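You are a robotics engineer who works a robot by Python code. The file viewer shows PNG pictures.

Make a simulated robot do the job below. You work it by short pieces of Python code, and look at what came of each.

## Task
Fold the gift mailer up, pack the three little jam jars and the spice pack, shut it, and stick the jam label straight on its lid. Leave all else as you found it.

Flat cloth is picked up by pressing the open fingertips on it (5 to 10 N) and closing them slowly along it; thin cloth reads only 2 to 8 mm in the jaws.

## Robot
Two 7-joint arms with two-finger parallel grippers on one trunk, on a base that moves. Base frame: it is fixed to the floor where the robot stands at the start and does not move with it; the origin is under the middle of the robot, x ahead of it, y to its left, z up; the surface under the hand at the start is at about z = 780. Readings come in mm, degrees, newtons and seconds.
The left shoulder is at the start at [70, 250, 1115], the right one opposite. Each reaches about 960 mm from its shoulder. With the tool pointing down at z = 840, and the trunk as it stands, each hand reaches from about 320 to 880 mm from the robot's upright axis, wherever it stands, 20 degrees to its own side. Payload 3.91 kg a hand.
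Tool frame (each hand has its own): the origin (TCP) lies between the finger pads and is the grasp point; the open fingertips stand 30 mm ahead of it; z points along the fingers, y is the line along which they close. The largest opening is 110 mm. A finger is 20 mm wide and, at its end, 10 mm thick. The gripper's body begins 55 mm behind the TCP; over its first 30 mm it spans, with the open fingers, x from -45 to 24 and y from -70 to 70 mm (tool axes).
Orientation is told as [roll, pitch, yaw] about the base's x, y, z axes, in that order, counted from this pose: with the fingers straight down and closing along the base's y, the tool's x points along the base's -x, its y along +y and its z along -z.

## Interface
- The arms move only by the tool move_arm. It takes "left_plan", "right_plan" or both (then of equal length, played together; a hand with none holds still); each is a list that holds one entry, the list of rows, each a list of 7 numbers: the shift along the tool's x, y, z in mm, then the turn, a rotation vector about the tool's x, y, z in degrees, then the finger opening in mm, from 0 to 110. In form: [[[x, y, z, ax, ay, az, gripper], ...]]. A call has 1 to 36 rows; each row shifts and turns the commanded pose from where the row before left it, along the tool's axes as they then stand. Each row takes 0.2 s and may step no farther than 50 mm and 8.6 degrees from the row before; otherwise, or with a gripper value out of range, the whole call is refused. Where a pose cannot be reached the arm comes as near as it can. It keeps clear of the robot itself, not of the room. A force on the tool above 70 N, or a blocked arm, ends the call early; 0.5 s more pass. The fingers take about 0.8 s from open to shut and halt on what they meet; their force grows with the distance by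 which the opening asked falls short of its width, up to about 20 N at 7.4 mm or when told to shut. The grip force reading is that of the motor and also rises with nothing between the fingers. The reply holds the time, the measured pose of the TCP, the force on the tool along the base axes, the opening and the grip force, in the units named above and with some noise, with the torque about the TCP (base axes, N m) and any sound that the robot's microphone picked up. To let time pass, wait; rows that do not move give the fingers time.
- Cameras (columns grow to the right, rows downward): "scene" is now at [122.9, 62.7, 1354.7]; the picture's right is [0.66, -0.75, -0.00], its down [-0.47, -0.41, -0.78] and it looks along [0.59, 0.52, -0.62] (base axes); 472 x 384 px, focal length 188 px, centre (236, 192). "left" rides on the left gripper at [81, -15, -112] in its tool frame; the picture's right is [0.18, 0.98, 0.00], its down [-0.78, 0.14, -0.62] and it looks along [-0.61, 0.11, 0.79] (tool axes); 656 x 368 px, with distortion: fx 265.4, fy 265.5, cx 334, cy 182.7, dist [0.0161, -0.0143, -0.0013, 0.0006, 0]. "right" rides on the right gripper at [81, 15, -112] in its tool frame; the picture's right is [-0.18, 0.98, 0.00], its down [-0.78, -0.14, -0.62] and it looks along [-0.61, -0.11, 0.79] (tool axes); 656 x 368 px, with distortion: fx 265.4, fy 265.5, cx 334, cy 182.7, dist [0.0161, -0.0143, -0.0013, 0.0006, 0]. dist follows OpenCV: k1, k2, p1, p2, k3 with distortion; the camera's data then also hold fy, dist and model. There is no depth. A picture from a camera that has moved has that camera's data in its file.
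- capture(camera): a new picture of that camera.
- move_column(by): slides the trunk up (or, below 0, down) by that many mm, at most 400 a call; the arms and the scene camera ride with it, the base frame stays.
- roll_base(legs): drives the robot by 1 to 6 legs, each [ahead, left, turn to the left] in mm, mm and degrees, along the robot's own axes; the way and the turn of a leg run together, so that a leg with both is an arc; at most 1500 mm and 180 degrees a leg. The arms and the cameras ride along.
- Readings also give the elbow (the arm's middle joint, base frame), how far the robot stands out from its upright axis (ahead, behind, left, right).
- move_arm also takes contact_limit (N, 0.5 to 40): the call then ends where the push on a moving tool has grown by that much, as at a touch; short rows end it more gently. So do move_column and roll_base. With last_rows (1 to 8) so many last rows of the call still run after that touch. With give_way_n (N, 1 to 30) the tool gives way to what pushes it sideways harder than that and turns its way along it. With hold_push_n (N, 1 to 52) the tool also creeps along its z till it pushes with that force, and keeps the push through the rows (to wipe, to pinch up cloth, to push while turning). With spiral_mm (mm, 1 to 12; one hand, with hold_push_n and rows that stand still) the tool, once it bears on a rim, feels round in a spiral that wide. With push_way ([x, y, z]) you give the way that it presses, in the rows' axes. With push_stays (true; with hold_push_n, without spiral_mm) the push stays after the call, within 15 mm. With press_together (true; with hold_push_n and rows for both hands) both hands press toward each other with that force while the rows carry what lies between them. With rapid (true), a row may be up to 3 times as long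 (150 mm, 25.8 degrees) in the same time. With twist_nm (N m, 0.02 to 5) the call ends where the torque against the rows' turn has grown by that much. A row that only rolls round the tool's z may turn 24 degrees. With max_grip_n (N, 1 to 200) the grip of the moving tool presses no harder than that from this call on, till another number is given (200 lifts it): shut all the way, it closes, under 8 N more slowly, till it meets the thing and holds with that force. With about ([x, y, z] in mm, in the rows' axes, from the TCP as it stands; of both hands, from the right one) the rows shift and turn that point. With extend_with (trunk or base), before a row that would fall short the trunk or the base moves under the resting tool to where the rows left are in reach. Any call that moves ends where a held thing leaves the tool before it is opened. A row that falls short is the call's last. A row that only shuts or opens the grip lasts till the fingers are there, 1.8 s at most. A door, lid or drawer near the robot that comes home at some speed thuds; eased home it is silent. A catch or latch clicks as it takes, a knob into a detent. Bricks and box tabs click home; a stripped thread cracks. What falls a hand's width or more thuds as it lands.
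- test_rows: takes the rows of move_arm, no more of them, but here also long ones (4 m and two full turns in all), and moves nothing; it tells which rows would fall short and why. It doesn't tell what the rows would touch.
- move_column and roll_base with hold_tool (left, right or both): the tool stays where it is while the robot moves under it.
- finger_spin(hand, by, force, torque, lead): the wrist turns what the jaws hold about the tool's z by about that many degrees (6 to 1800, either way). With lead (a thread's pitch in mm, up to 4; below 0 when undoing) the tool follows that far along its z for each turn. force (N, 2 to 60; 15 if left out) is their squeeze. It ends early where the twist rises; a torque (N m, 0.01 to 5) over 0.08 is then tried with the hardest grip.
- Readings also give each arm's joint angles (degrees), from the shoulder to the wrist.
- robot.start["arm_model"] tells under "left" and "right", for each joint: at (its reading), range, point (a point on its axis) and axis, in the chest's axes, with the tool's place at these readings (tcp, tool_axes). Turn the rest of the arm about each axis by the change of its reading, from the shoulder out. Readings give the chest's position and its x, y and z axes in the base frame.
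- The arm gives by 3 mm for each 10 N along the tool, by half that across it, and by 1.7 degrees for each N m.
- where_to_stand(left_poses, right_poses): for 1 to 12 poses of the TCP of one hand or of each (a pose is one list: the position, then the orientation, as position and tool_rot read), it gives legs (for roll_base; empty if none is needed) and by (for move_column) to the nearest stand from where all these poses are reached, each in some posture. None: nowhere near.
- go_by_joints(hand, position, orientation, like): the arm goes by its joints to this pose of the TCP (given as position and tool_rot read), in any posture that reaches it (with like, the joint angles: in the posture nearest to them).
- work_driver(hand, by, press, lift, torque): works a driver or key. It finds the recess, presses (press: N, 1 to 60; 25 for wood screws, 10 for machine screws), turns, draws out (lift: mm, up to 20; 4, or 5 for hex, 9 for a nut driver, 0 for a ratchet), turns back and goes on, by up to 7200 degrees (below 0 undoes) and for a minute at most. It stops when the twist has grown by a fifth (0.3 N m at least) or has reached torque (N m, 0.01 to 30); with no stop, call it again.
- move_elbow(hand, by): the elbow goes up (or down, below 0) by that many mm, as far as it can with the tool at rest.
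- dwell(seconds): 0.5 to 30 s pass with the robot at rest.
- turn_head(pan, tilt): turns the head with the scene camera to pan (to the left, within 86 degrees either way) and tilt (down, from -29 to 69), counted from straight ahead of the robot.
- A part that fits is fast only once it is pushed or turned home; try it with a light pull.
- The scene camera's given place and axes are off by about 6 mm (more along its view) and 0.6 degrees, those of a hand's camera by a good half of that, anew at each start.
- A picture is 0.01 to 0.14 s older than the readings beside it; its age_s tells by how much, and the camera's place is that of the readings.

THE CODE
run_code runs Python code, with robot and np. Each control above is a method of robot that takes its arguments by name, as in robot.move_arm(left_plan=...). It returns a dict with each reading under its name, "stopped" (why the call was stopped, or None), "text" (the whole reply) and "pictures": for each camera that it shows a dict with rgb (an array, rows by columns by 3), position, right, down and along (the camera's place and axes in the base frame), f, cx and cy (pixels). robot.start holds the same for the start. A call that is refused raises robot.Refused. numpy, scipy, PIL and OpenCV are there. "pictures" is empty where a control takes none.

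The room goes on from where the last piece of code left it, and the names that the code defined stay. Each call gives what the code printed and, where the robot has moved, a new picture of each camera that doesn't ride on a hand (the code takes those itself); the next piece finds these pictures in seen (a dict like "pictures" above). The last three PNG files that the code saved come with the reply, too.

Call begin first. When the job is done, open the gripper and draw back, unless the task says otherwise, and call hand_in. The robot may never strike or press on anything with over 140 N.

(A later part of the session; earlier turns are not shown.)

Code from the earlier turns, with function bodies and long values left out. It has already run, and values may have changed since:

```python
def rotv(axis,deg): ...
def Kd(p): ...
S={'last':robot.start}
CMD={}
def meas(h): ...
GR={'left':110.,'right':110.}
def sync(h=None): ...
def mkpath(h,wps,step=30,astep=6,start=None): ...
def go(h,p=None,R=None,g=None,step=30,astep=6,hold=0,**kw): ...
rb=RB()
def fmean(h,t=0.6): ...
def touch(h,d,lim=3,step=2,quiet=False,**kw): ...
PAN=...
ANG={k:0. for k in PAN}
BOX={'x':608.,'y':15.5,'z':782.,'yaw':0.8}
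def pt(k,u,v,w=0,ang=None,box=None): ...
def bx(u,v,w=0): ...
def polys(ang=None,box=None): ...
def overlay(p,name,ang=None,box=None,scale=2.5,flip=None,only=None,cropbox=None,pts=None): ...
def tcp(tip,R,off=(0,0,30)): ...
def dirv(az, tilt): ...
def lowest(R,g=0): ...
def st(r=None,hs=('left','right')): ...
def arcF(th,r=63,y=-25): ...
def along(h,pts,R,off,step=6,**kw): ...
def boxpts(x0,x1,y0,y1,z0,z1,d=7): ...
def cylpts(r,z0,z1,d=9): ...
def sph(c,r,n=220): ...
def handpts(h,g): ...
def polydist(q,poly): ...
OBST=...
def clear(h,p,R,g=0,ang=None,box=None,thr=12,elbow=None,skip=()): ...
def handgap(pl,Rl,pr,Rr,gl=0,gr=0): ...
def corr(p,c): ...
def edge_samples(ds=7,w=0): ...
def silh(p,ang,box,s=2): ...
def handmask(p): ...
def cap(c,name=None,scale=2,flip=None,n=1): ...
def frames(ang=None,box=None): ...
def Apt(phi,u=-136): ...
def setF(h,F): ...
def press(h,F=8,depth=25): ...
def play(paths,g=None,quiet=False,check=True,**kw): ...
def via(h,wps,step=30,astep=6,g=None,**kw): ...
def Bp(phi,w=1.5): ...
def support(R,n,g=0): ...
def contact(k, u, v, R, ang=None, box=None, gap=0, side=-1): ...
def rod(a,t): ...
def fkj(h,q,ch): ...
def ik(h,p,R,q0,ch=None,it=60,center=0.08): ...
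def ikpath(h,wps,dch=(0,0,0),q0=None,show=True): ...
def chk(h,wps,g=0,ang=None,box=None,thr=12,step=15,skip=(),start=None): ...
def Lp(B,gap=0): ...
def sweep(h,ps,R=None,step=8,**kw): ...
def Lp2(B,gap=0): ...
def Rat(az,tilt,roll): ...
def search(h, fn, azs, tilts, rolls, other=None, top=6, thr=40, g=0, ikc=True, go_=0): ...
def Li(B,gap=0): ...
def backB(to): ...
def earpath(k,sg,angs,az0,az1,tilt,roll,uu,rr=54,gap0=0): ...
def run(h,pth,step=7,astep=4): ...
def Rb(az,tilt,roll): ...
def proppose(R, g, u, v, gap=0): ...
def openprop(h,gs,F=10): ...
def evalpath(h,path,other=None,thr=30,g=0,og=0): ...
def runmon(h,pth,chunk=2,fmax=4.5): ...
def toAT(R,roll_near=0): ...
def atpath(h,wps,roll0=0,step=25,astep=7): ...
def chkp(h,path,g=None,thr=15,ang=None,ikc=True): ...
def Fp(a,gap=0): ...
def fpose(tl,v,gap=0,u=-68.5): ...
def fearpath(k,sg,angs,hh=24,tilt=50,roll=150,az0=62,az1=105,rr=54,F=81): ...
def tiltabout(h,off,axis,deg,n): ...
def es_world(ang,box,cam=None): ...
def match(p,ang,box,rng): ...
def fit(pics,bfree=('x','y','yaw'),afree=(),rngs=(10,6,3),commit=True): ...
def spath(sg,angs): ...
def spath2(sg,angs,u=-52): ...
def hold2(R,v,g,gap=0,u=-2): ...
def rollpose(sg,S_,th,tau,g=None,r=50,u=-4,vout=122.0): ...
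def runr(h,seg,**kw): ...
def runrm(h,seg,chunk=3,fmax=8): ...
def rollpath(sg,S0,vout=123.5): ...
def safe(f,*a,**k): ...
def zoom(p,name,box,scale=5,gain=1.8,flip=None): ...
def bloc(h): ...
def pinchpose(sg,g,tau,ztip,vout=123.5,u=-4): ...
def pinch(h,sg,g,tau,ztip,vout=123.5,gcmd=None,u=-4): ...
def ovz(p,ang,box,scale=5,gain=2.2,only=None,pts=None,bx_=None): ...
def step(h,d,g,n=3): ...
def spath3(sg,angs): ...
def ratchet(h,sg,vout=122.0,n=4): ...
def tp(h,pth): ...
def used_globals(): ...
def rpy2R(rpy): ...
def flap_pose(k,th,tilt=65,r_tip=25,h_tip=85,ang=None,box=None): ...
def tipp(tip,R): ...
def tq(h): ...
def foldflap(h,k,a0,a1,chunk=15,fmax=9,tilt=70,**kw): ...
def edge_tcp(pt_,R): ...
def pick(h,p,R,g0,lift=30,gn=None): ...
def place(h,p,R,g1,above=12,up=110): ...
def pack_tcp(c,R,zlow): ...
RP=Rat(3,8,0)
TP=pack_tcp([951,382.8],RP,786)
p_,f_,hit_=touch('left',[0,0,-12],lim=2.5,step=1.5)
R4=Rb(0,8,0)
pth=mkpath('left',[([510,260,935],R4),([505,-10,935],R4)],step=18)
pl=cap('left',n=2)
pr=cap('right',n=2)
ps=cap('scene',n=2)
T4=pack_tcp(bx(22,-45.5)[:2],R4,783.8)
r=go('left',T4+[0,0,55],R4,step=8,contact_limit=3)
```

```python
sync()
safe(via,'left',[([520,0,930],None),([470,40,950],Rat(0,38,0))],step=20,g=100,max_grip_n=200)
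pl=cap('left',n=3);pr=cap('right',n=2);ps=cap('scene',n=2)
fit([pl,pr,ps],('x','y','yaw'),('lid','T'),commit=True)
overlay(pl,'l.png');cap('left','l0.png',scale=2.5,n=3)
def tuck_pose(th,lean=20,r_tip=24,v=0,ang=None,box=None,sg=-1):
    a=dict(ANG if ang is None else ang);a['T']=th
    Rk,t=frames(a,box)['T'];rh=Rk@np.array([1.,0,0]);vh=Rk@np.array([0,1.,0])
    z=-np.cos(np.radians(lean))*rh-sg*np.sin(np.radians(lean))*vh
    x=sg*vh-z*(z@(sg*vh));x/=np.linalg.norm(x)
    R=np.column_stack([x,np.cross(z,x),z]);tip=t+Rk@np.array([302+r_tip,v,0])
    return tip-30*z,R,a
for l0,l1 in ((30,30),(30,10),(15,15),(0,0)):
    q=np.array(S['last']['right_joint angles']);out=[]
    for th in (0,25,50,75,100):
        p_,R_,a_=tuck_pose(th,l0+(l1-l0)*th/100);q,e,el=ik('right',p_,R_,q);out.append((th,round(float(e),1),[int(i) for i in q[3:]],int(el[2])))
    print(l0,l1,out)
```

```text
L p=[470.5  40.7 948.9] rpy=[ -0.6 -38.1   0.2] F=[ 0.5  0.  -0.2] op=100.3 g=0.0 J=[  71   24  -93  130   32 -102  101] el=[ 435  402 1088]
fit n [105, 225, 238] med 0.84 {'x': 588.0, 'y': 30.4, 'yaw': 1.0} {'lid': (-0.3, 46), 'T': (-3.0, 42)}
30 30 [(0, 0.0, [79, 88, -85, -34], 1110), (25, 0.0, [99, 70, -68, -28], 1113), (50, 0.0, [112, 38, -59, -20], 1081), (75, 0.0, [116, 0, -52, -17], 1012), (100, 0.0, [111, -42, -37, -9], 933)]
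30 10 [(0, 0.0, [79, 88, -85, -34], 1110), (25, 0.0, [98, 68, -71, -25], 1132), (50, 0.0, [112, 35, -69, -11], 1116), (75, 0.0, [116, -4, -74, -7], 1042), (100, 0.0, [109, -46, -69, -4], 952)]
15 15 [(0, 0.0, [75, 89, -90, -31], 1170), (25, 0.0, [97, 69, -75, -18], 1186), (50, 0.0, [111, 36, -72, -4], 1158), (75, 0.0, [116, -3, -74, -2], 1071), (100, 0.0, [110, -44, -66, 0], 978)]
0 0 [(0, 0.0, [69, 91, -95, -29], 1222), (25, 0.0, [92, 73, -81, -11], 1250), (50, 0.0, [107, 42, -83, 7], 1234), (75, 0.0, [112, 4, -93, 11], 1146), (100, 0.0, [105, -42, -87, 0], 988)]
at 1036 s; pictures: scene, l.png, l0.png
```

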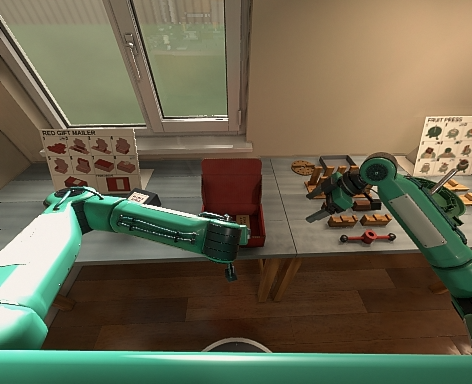

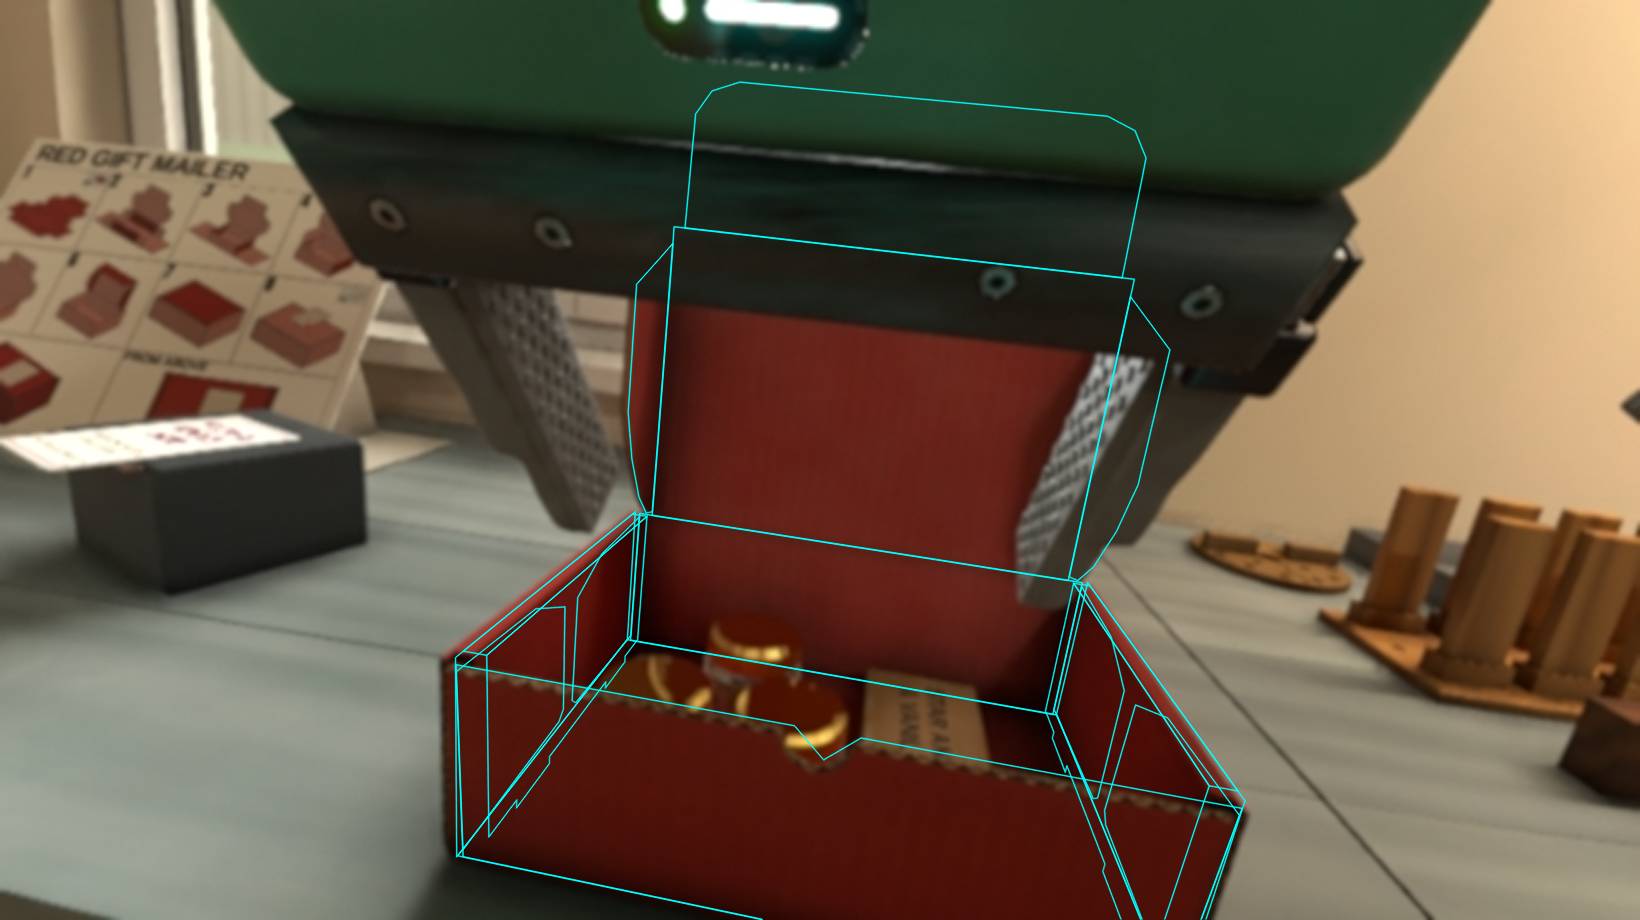

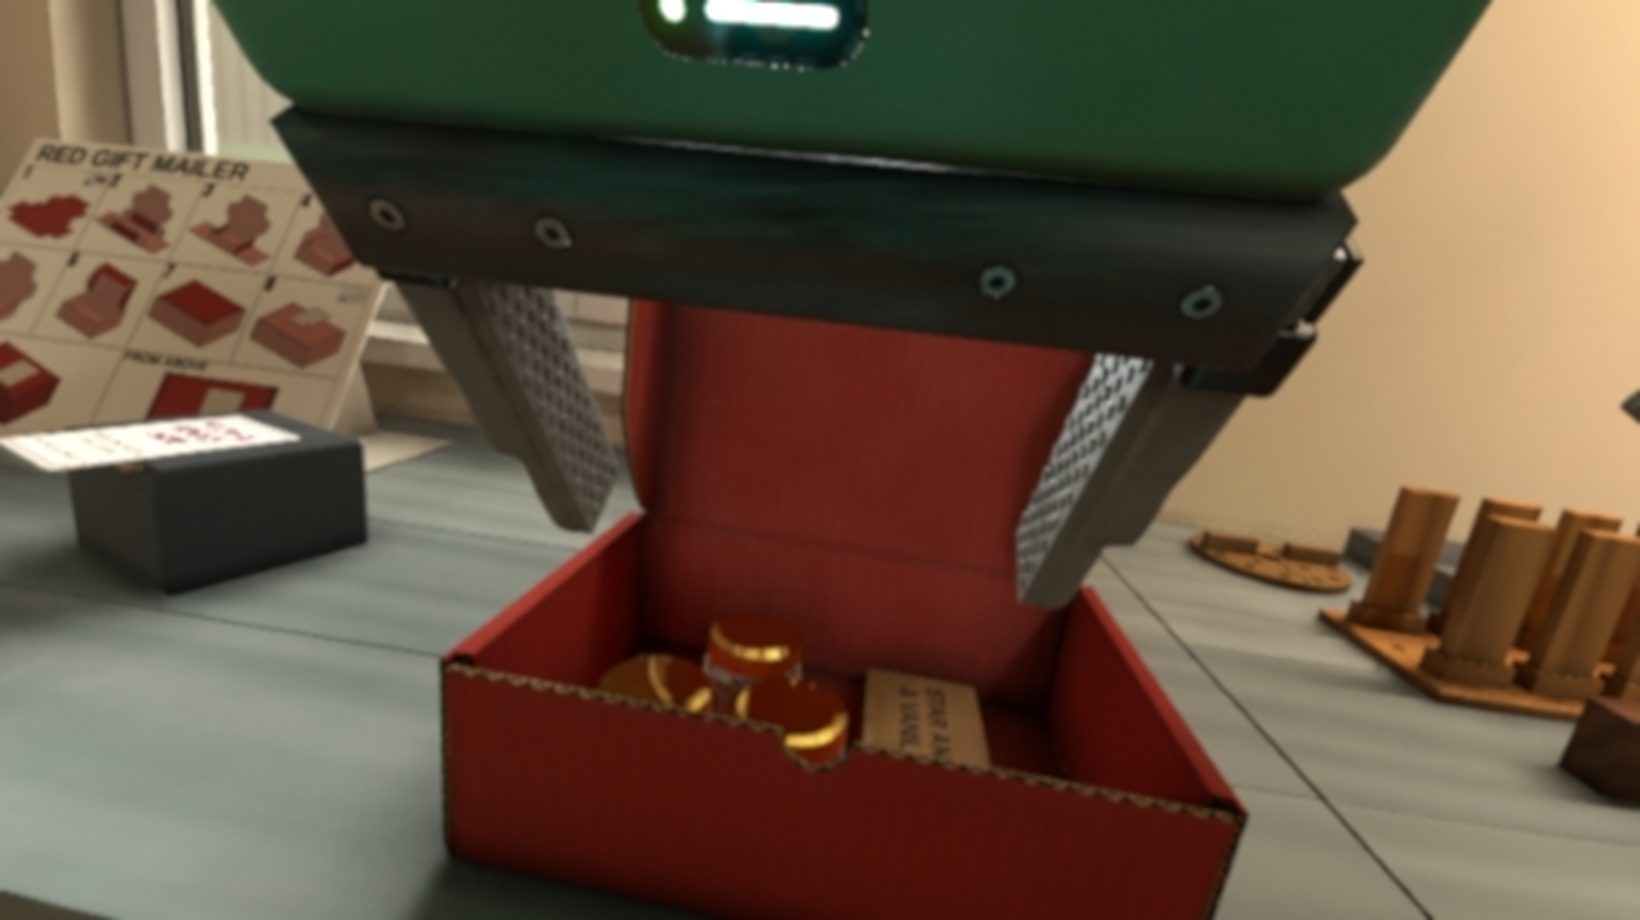

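```python
BOX.update(x=587.5,y=32.5,yaw=0.5);ANG.update(lid=-1.0,T=0)
RhL=Rb(-90,27,0)
pthL=mkpath('left',[([480,200,960],Rat(-45,25,0)),([549.9,190,935],RhL),([549.9,157.1,898],RhL)],step=22)
pT,RT,_=tuck_pose(0,15)
pthR=mkpath('right',[([560,-200,1100],Rat(80,25,0)),([640,-60,1160],RT),(pT-75*RT[:,2],RT)],step=25)
chkp('left',pthL,46,20);chkp('right',pthR,60,30)
print(tp('right',pthR+mkpath('right',[(pT,RT)],start=pthR[-1],step=40)+[tuck_pose(t,15)[:2] for t in np.arange(7,105,7)])[:300])
safe(play,{'left':pthL,'right':pthR},{'left':46,'right':60});sync()
pl=cap('left',n=2);pr=cap('right',n=2);ps=cap('scene',n=2)
fit([pl,pr,ps],('x','y','yaw'),('lid','T'),commit=False)
overlay(pl,'l.png');overlay(pr,'r.png')
```

```text
chk left {'hand': 204, 'f+/FEL': 18, 'f+/SL': 7, 'f+/PL': 7, 'f+/IL': 10, 'f-/F': 13, 'f-/FEL': 11, 'f-/SL': 7, 'f-/PL': 7, 'f-/IL': 10, 'body/DL': 19}
   ik worst 0.0 end [ 75  49 -92 108  92 -57 -35] [ 347  547 1138] min elbow z 1106
chk right {'hand': 167}
   ik worst 0.0 end [ 88  15 -69  73  92 -98 -31] [ 472 -326 1200] min elbow z 1003
right hand would fall short: row 29, 30, 31, 32 (row 29: the arm would meet the other arm; short by 3.0 mm and 3.0 degrees; the last pose is in reach with the trunk moved by -150.0 mm; with extend_with the robot looks for a place from which the rows are in reach)
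L p=[551.7 157.6 897.2] rpy=[  0.4 -27.5 -89.7] F=[-0.3 -0.6  0.5] op=46.4 g=0.1 J=[ 80  49 -98 108  94 -54 -36] el=[ 352  552 1151]
R p=[ 676.5    6.2 1133.5] rpy=[  2.4 -14.5  89.8] F=[0.2 0.1 0.3] op=60.3 g=0.0 J=[ 87  14 -67  74  90 -99 -31] el=[ 472 -319 1195]
fit n [80, 61, 301] med 0.66 {'x': 587.6, 'y': 32.7, 'yaw': 0.4} {'lid': (-2.2, 33), 'T': (3.3, 48)}
at 1041 s; pictures: scene, l.png, r.png
```

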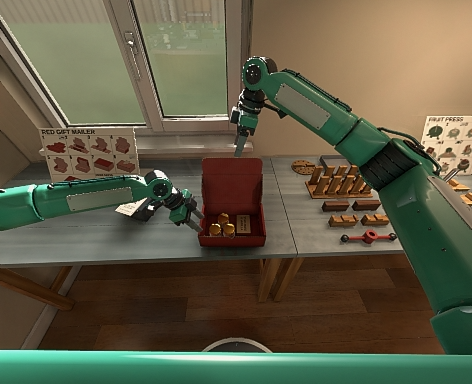

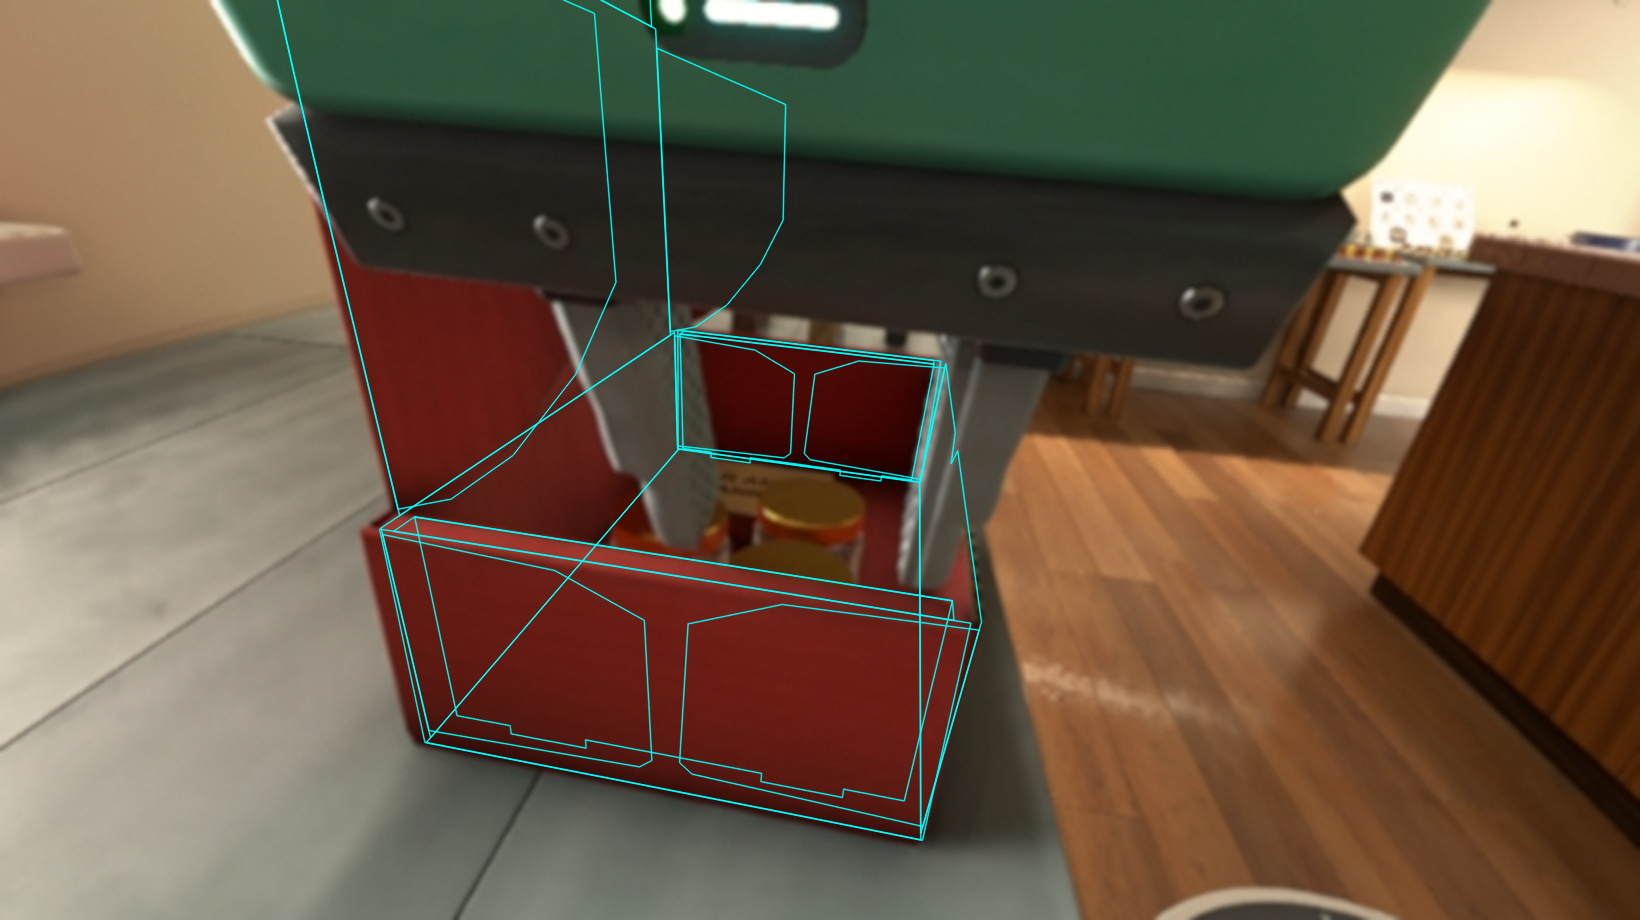

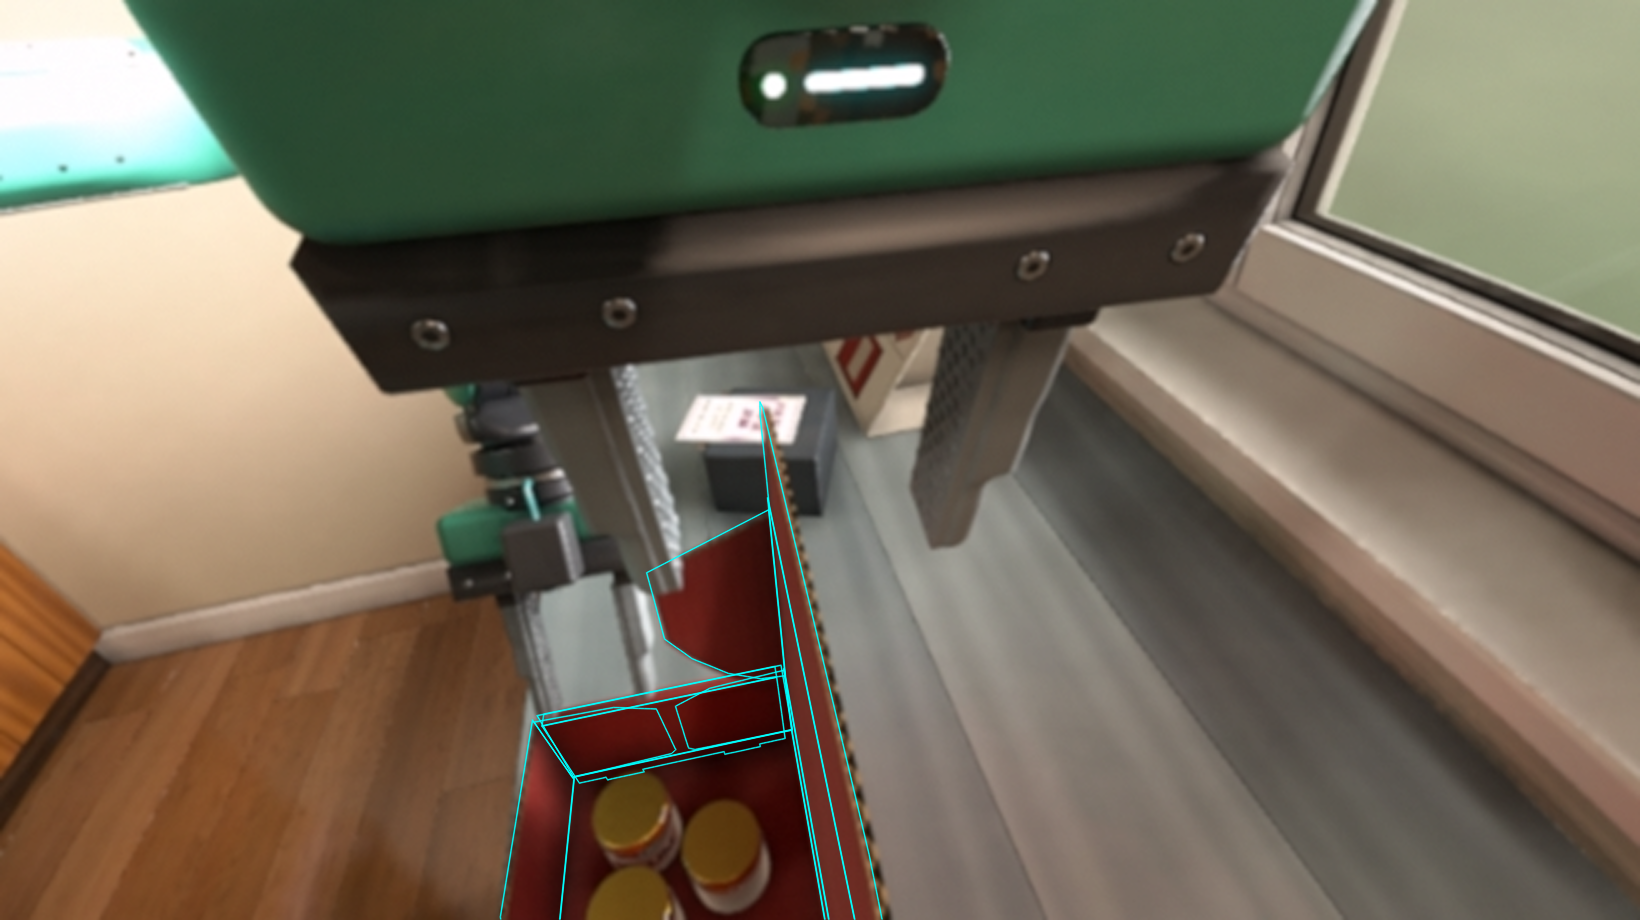

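```python
safe(go,'left',[550.5,156.3,895],RhL,step=4,quiet=True)
p_,f_,hit_=touch('left',[0,0,-10],lim=2.5,step=1.5);print('edge z',p_[2]+lowest(RhL,46))
assert hit_ and abs(p_[2]+lowest(RhL,46)-858.6)<2
safe(go,'left',CMD['left'][0]+[0,0,-3],quiet=True,check=False);setF('left',9)
pT,RT,_=tuck_pose(0,15)
print(tp('right',mkpath('right',[(pT,RT)],step=40)+[tuck_pose(t,15)[:2] for t in np.arange(7,105,7)])[:300])
safe(go,'right',pT,RT,g=30,step=10,contact_limit=4)
safe(go,'right',pT,RT,g=5,hold=2,quiet=True);print(tq('right'))
def foldtuck(a0,a1,chunk=20,fmax=9):
    ths=list(np.arange(a0,a1,chunk*np.sign(a1-a0)))[1:]+[a1];prev=a0
    for th in ths:
        n=max(1,int(np.ceil(abs(th-prev)/4)))
        pth=[tuck_pose(t,15)[:2] for t in np.linspace(prev,th,n+1)[1:]]
        gp=handgap(*meas('left'),*pth[-1],GR['left'],GR['right']);assert gp>15
        play({'right':pth},quiet=True);prev=th
        f,m=tq('right');R_=CMD['right'][1]
        print(round(th),'F',f.round(1),'Mcrease',round(m[1]+np.cross((meas('right')[0]-pt('lid',302,0))/1000,f)[1],3),'gap',gp,'J',np.round(S['last']['right_joint angles']).astype(int)[3:],'op',S['last']['right_opening'])
        if np.linalg.norm(f)>fmax: print('force');return th
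    return a1
thT=safe(foldtuck,0,98)
pr=cap('right');overlay(pr,'r.png',ang=dict(ANG,T=95));pl=cap('left');overlay(pl,'l.png',ang=dict(ANG,T=95))
```

```text
STOPPED: stopped in row 6 (left hand): the force on the tool changed by as much as was asked; the c
touch left [550.4 154.5 888.9] F [-0.   0.5  0.2] hit
edge z 857.6298992769534
hold left F [1.  0.1 8.1] p [550.5 154.6 888.5]
every row is in reach
R p=[ 674.8   27.1 1058.4] rpy=[  2.5 -15.1  89.8] F=[-0.3  1.   0.3] op=30.5 g=0.0 J=[ 81  13 -69  74  86 -94 -31] el=[ 472 -317 1152]
(array([-0.1,  0.3,  0. ]), array([ 0.,  0., -0.]))
20 F [-1.3  1.5  2.5] Mcrease 0.189 gap 136 J [ 92  71 -84 -23] op 6.8
40 F [-1.8 -0.5  5.2] Mcrease 0.324 gap 130 J [106  49 -78 -14] op 7.0
60 F [-1.3 -0.2  4. ] Mcrease 0.275 gap 119 J [115  22 -76  -6] op 6.3
80 F [-1.7 -1.7  3.3] Mcrease 0.219 gap 100 J [116 -10 -75   1] op 5.4
STOPPED: stopped in row 5 (right hand): the held thing left the tool; the commanded pose is now the
Short: stopped in row 5 (right hand): the held thing left the tool; the commanded pose is now the measured one
at 1060 s; pictures: scene, r.png, l.png
```

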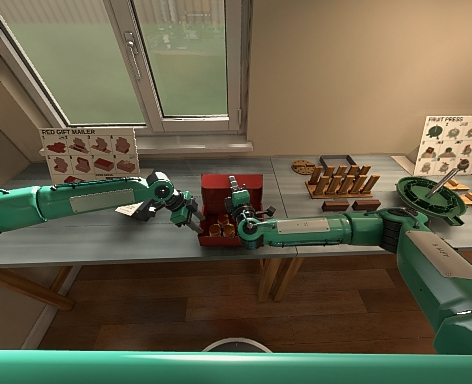

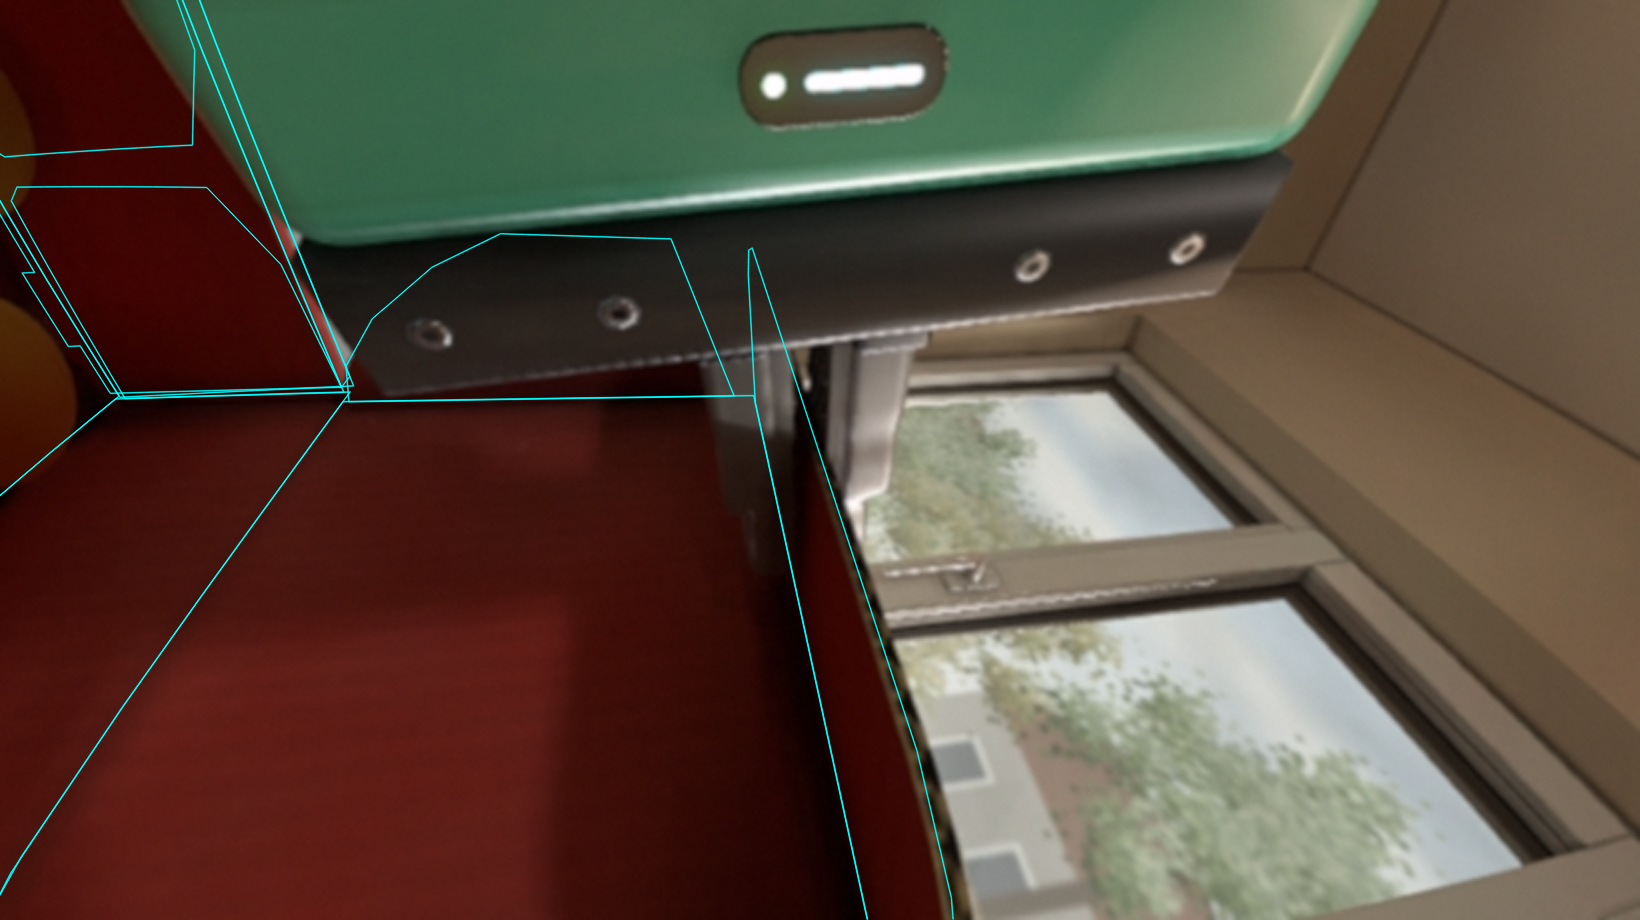

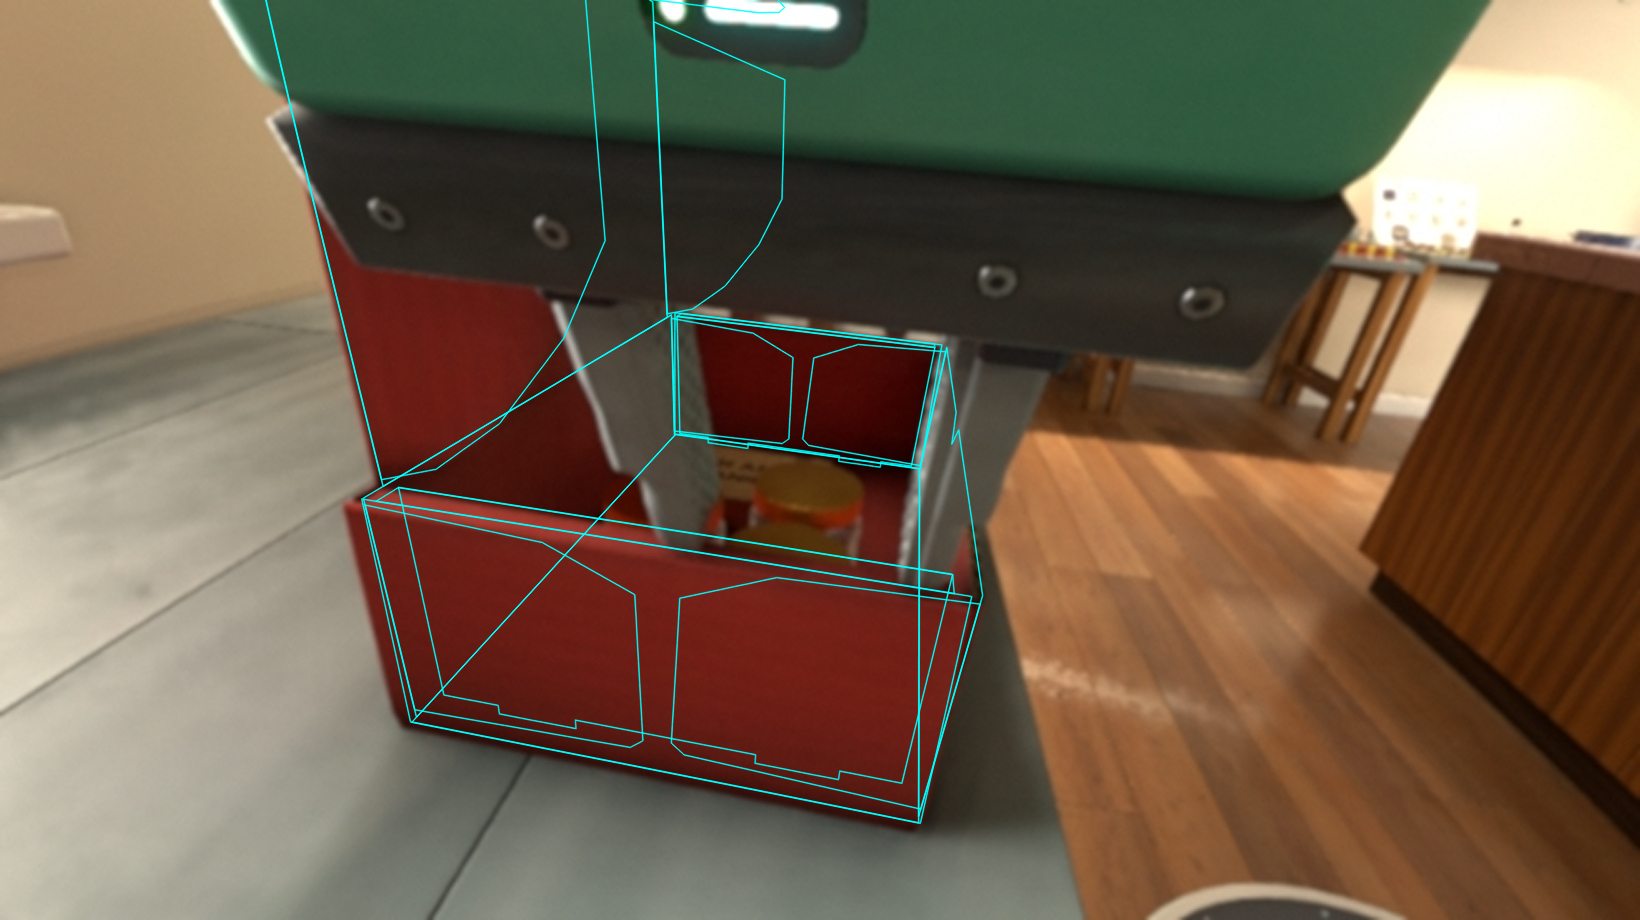

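```python
print(tq('right'),tq('left')[0]);sync()
st()
pth=[tuck_pose(t,15)[:2] for t in np.linspace(96,62,9)]
safe(play,{'right':pth},{'right':12},check=False)
safe(go,'right',None,None,g=30,hold=2,quiet=True)
p_,R_=CMD['right']
safe(go,'right',p_-75*R_[:,2],step=12)
safe(go,'left',CMD['left'][0]+[0,0,6],quiet=True,check=False,step=4);sync()
pthL=mkpath('left',[([550,190,920],None),([570,300,930],Rb(-90,62,0))],step=20)
chkp('left',pthL,100,25)
safe(play,{'left':pthL},{'left':105});sync()
ANG['T']=60
pl=cap('left',n=3);pr=cap('right',n=2);ps=cap('scene',n=2)
fit([pl,pr,ps],('x','y','yaw'),('lid','T','DL'),rngs=(14,8,3))
overlay(pl,'l.png');overlay(pr,'r.png')
```

```text
(array([-1. , -1.5,  2.4]), array([-0.,  0.,  0.])) [ 0.1 -0.1  0.1]
L p=[550.2 155.  888.7] rpy=[ -0.  -27.1 -89.5] F=[ 0.2 -0.7  0.6] op=46.4 g=0.1 J=[ 79  49 -98 108  93 -54 -35] el=[ 356  547 1149]
R p=[ 618.8   26.3 1003.2] rpy=[-94.7   1.3 105.6] F=[-1.6 -1.3  2.1] op=5.4 g=1.1 J=[ 64  25 -96 112 -35 -75   7] el=[ 414 -393 1044]
R p=[ 625.7   24.5 1032.7] rpy=[-60.6  -7.6 103.6] F=[-0.1  0.   0.3] op=12.4 g=0.1 J=[ 73  26 -84 116  17 -76  -5] el=[ 435 -394 1100]
R p=[ 564.6    5.8 1069.8] rpy=[-60.5  -7.6 103.6] F=[-0.2  0.1 -0.6] op=30.0 g=0.1 J=[ 76  28 -83 127  20 -85  -3] el=[ 433 -412 1115]
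chk left {'f+/BEL': 23, 'f+/SL': 16, 'f+/PL': 16, 'f+/IL': 20, 'f+/DL': 14, 'f-/F': 19, 'f-/FEL': 21, 'f-/SL': 18, 'f-/PL': 20, 'f-/IL': 24, 'hand': 144}
   ik worst 0.0 end [ 56  66 -72  94 140 -59 -88] [ 237  615 1108] min elbow z 1108
L p=[569.4 299.9 930.6] rpy=[  0.1 -61.9 -89.4] F=[0.5 0.9 0.2] op=104.6 g=0.1 J=[ 59  66 -78  93 142 -58 -91] el=[ 243  617 1121]
fit n [286, 135, 298] med 0.54 {'x': 588.2, 'y': 35.0, 'yaw': 0.5} {'lid': (1.0, 67), 'T': (63.6, 72), 'DL': (98.0, 78)}
at 1070 s; pictures: scene, l.png, r.png
```

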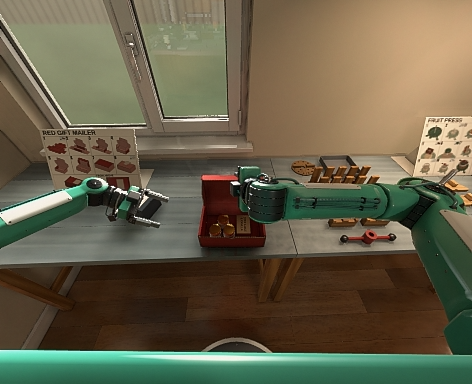

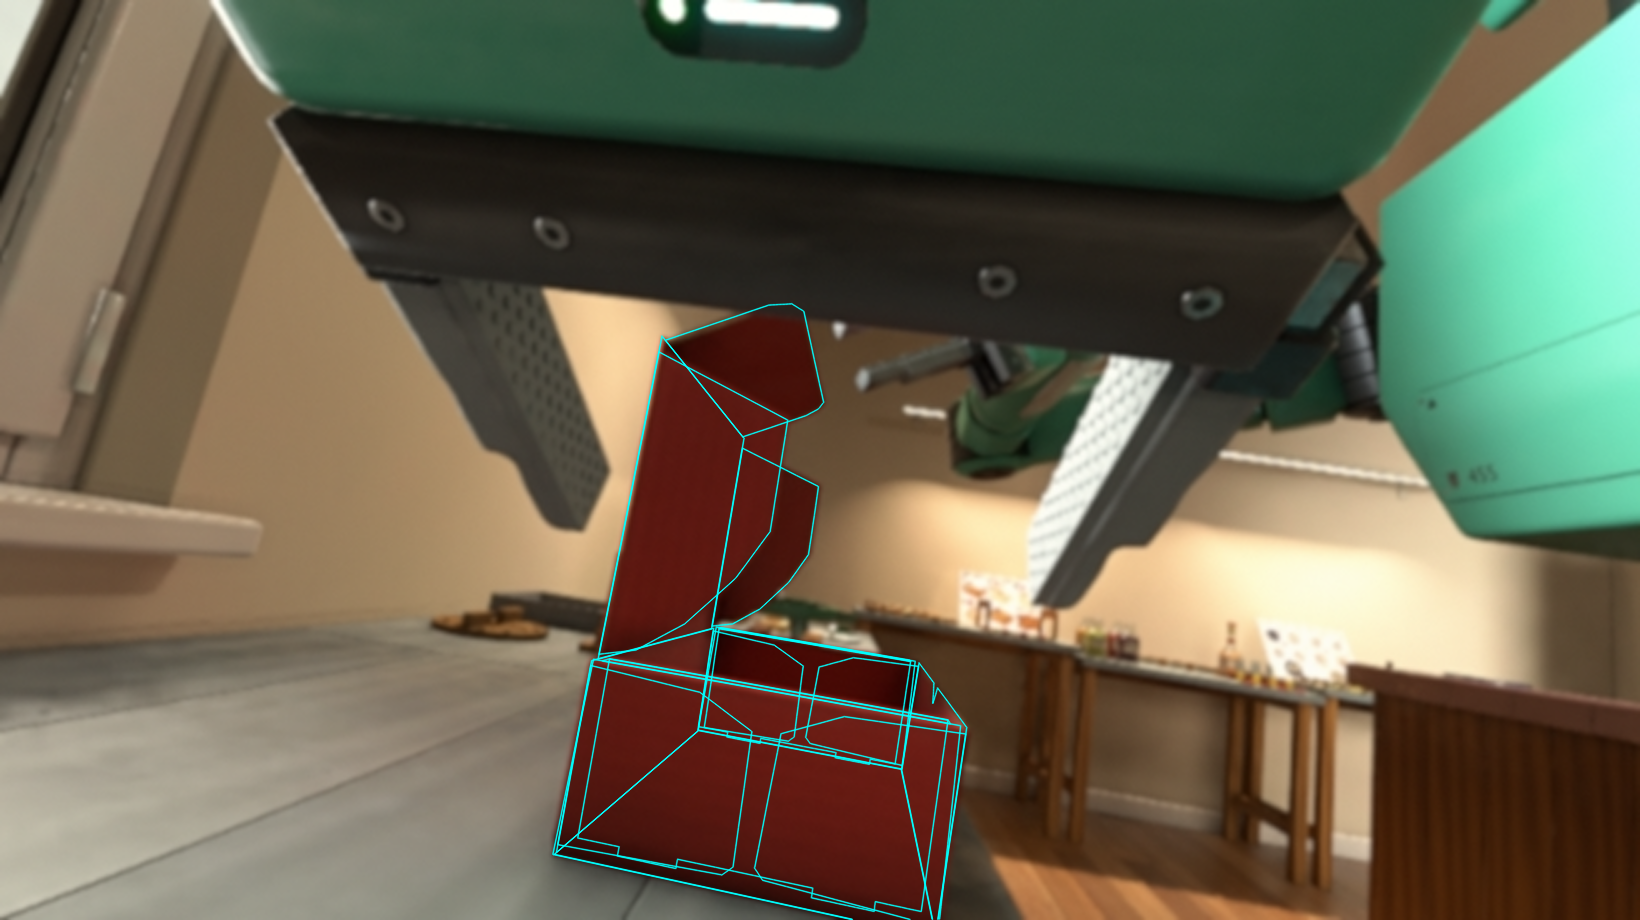

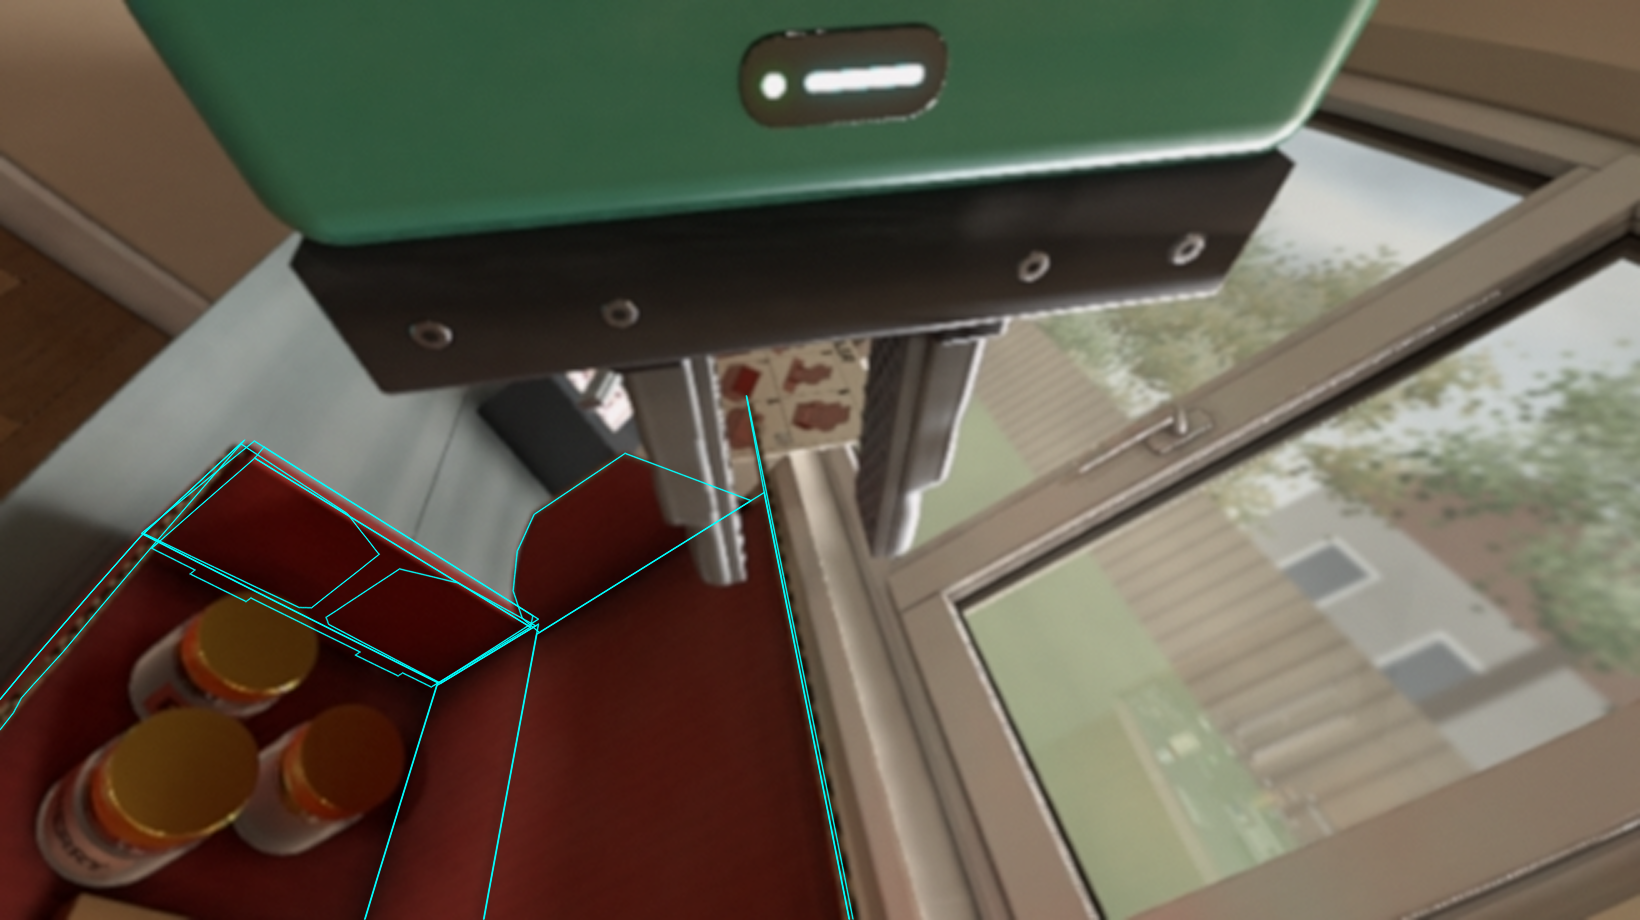

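```python
def Rstr(al):
    z=np.array([np.sin(np.radians(al)),0,-np.cos(np.radians(al))]);x=np.array([0,-1.,0])
    return rotv([0,0,1],BOX['yaw'])@np.column_stack([x,np.cross(z,x),z])
def lid_pose(lam,s,al,g,gap=0,v=0):
    a=dict(ANG,lid=lam);Rk,t=frames(a)['lid'];q=t+Rk@np.array([302-s,v,-(1.5+gap)])
    R=Rstr(al);return q-R@np.array([0,-g/2,29.]),R
Rk,t=frames()['lid'];print(Rk[:,2],t+Rk@[302,0,0],t+Rk@[152,0,0],pt('F',-150,0))
print(PAN['F'])
p0_,R0_=lid_pose(0,18,0,110,gap=12)
pthR=mkpath('right',[([580,20,1130],Rstr(30)),(p0_+[0,0,70],R0_),(p0_,R0_)],step=22)
chkp('right',pthR,110,20)
print(tp('right',pthR+[lid_pose(l,18,0.45*l,110) for l in range(0,56,8)])[:200])
safe(play,{'right':pthR},{'right':110});sync('right')
def lidsweep(l0,l1,s0=18,s1=18,chunk=10,fmax=5):
    ls=list(np.arange(l0,l1,chunk))[1:]+[l1];prev=l0
    for l in ls:
        pth=[lid_pose(t,s0+(s1-s0)*(t-l0)/(l1-l0),0.45*t,110) for t in np.linspace(prev,l,5)[1:]]
        play({'right':pth},quiet=True);prev=l
        f,m=tq('right')
        print(round(l),'F',f.round(1),'Mhinge',round(m[1]+np.cross((meas('right')[0]-pt('lid',152,0))/1000,f)[1],3),'J',np.round(S['last']['right_joint angles']).astype(int)[3:])
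        if np.linalg.norm(f)>fmax: print('force');return l
    return l1
safe(go,'right',*lid_pose(0,18,0,110),step=5)
lam=safe(lidsweep,0,30)
ANG['lid']=lam
pl=cap('left',n=2);pr=cap('right',n=2);ps=cap('scene',n=2)
fit([pl,pr,ps],('x','y','yaw'),('lid','T','B'),commit=False)
overlay(pl,'l.png');overlay(pr,'r.png')
```

```text
[-1. -0.  0.] [ 667.8   35.7 1007. ] [666.6  35.7 857. ] [508.6  34.3 854.9]
('base', (-76.5, 0), (0, 1, 0), [(-76.5, 117.5), (-152.5, 117.5), (-152.5, 10), (-142.5, 0), (-152.5, -10), (-152.5, -117.5), (-76.5, -117.5)])
chk right {'hand': 236, 'f-/lid': 14, 'f-/T': 14}
   ik worst 0.0 end [ 88  12 -87  82  87 -93 -21] [ 477 -306 1194] min elbow z 1133
every row is in reach
R p=[ 627.5   36.3 1017.9] rpy=[-0.2  0.  90.6] F=[-0.2  0.3  0.9] op=109.9 g=0.1 J=[ 85  12 -82  82  84 -96 -21] el=[ 472 -306 1175]
R p=[ 618.    34.2 1018.4] rpy=[ 0.3  0.1 90.4] F=[0.4 0.3 1. ] op=109.9 g=0.0 J=[ 84  12 -82  84  84 -96 -20] el=[ 475 -306 1171]
10 F [0.8 0.1 0.6] Mhinge 0.122 J [ 92  80 -95 -14]
20 F [1.2 0.2 0. ] Mhinge 0.175 J [ 99  75 -93  -8]
30 F [ 1.4 -0.5  1.6] Mhinge 0.267 J [106  70 -93  -2]
fit n [266, 108, 241] med 0.52 {'x': 585.9, 'y': 33.8, 'yaw': -0.3} {'lid': (27.8, 31), 'T': (61.8, 72), 'B': (89.5, 6)}
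at 1080 s; pictures: scene, l.png, r.png
```

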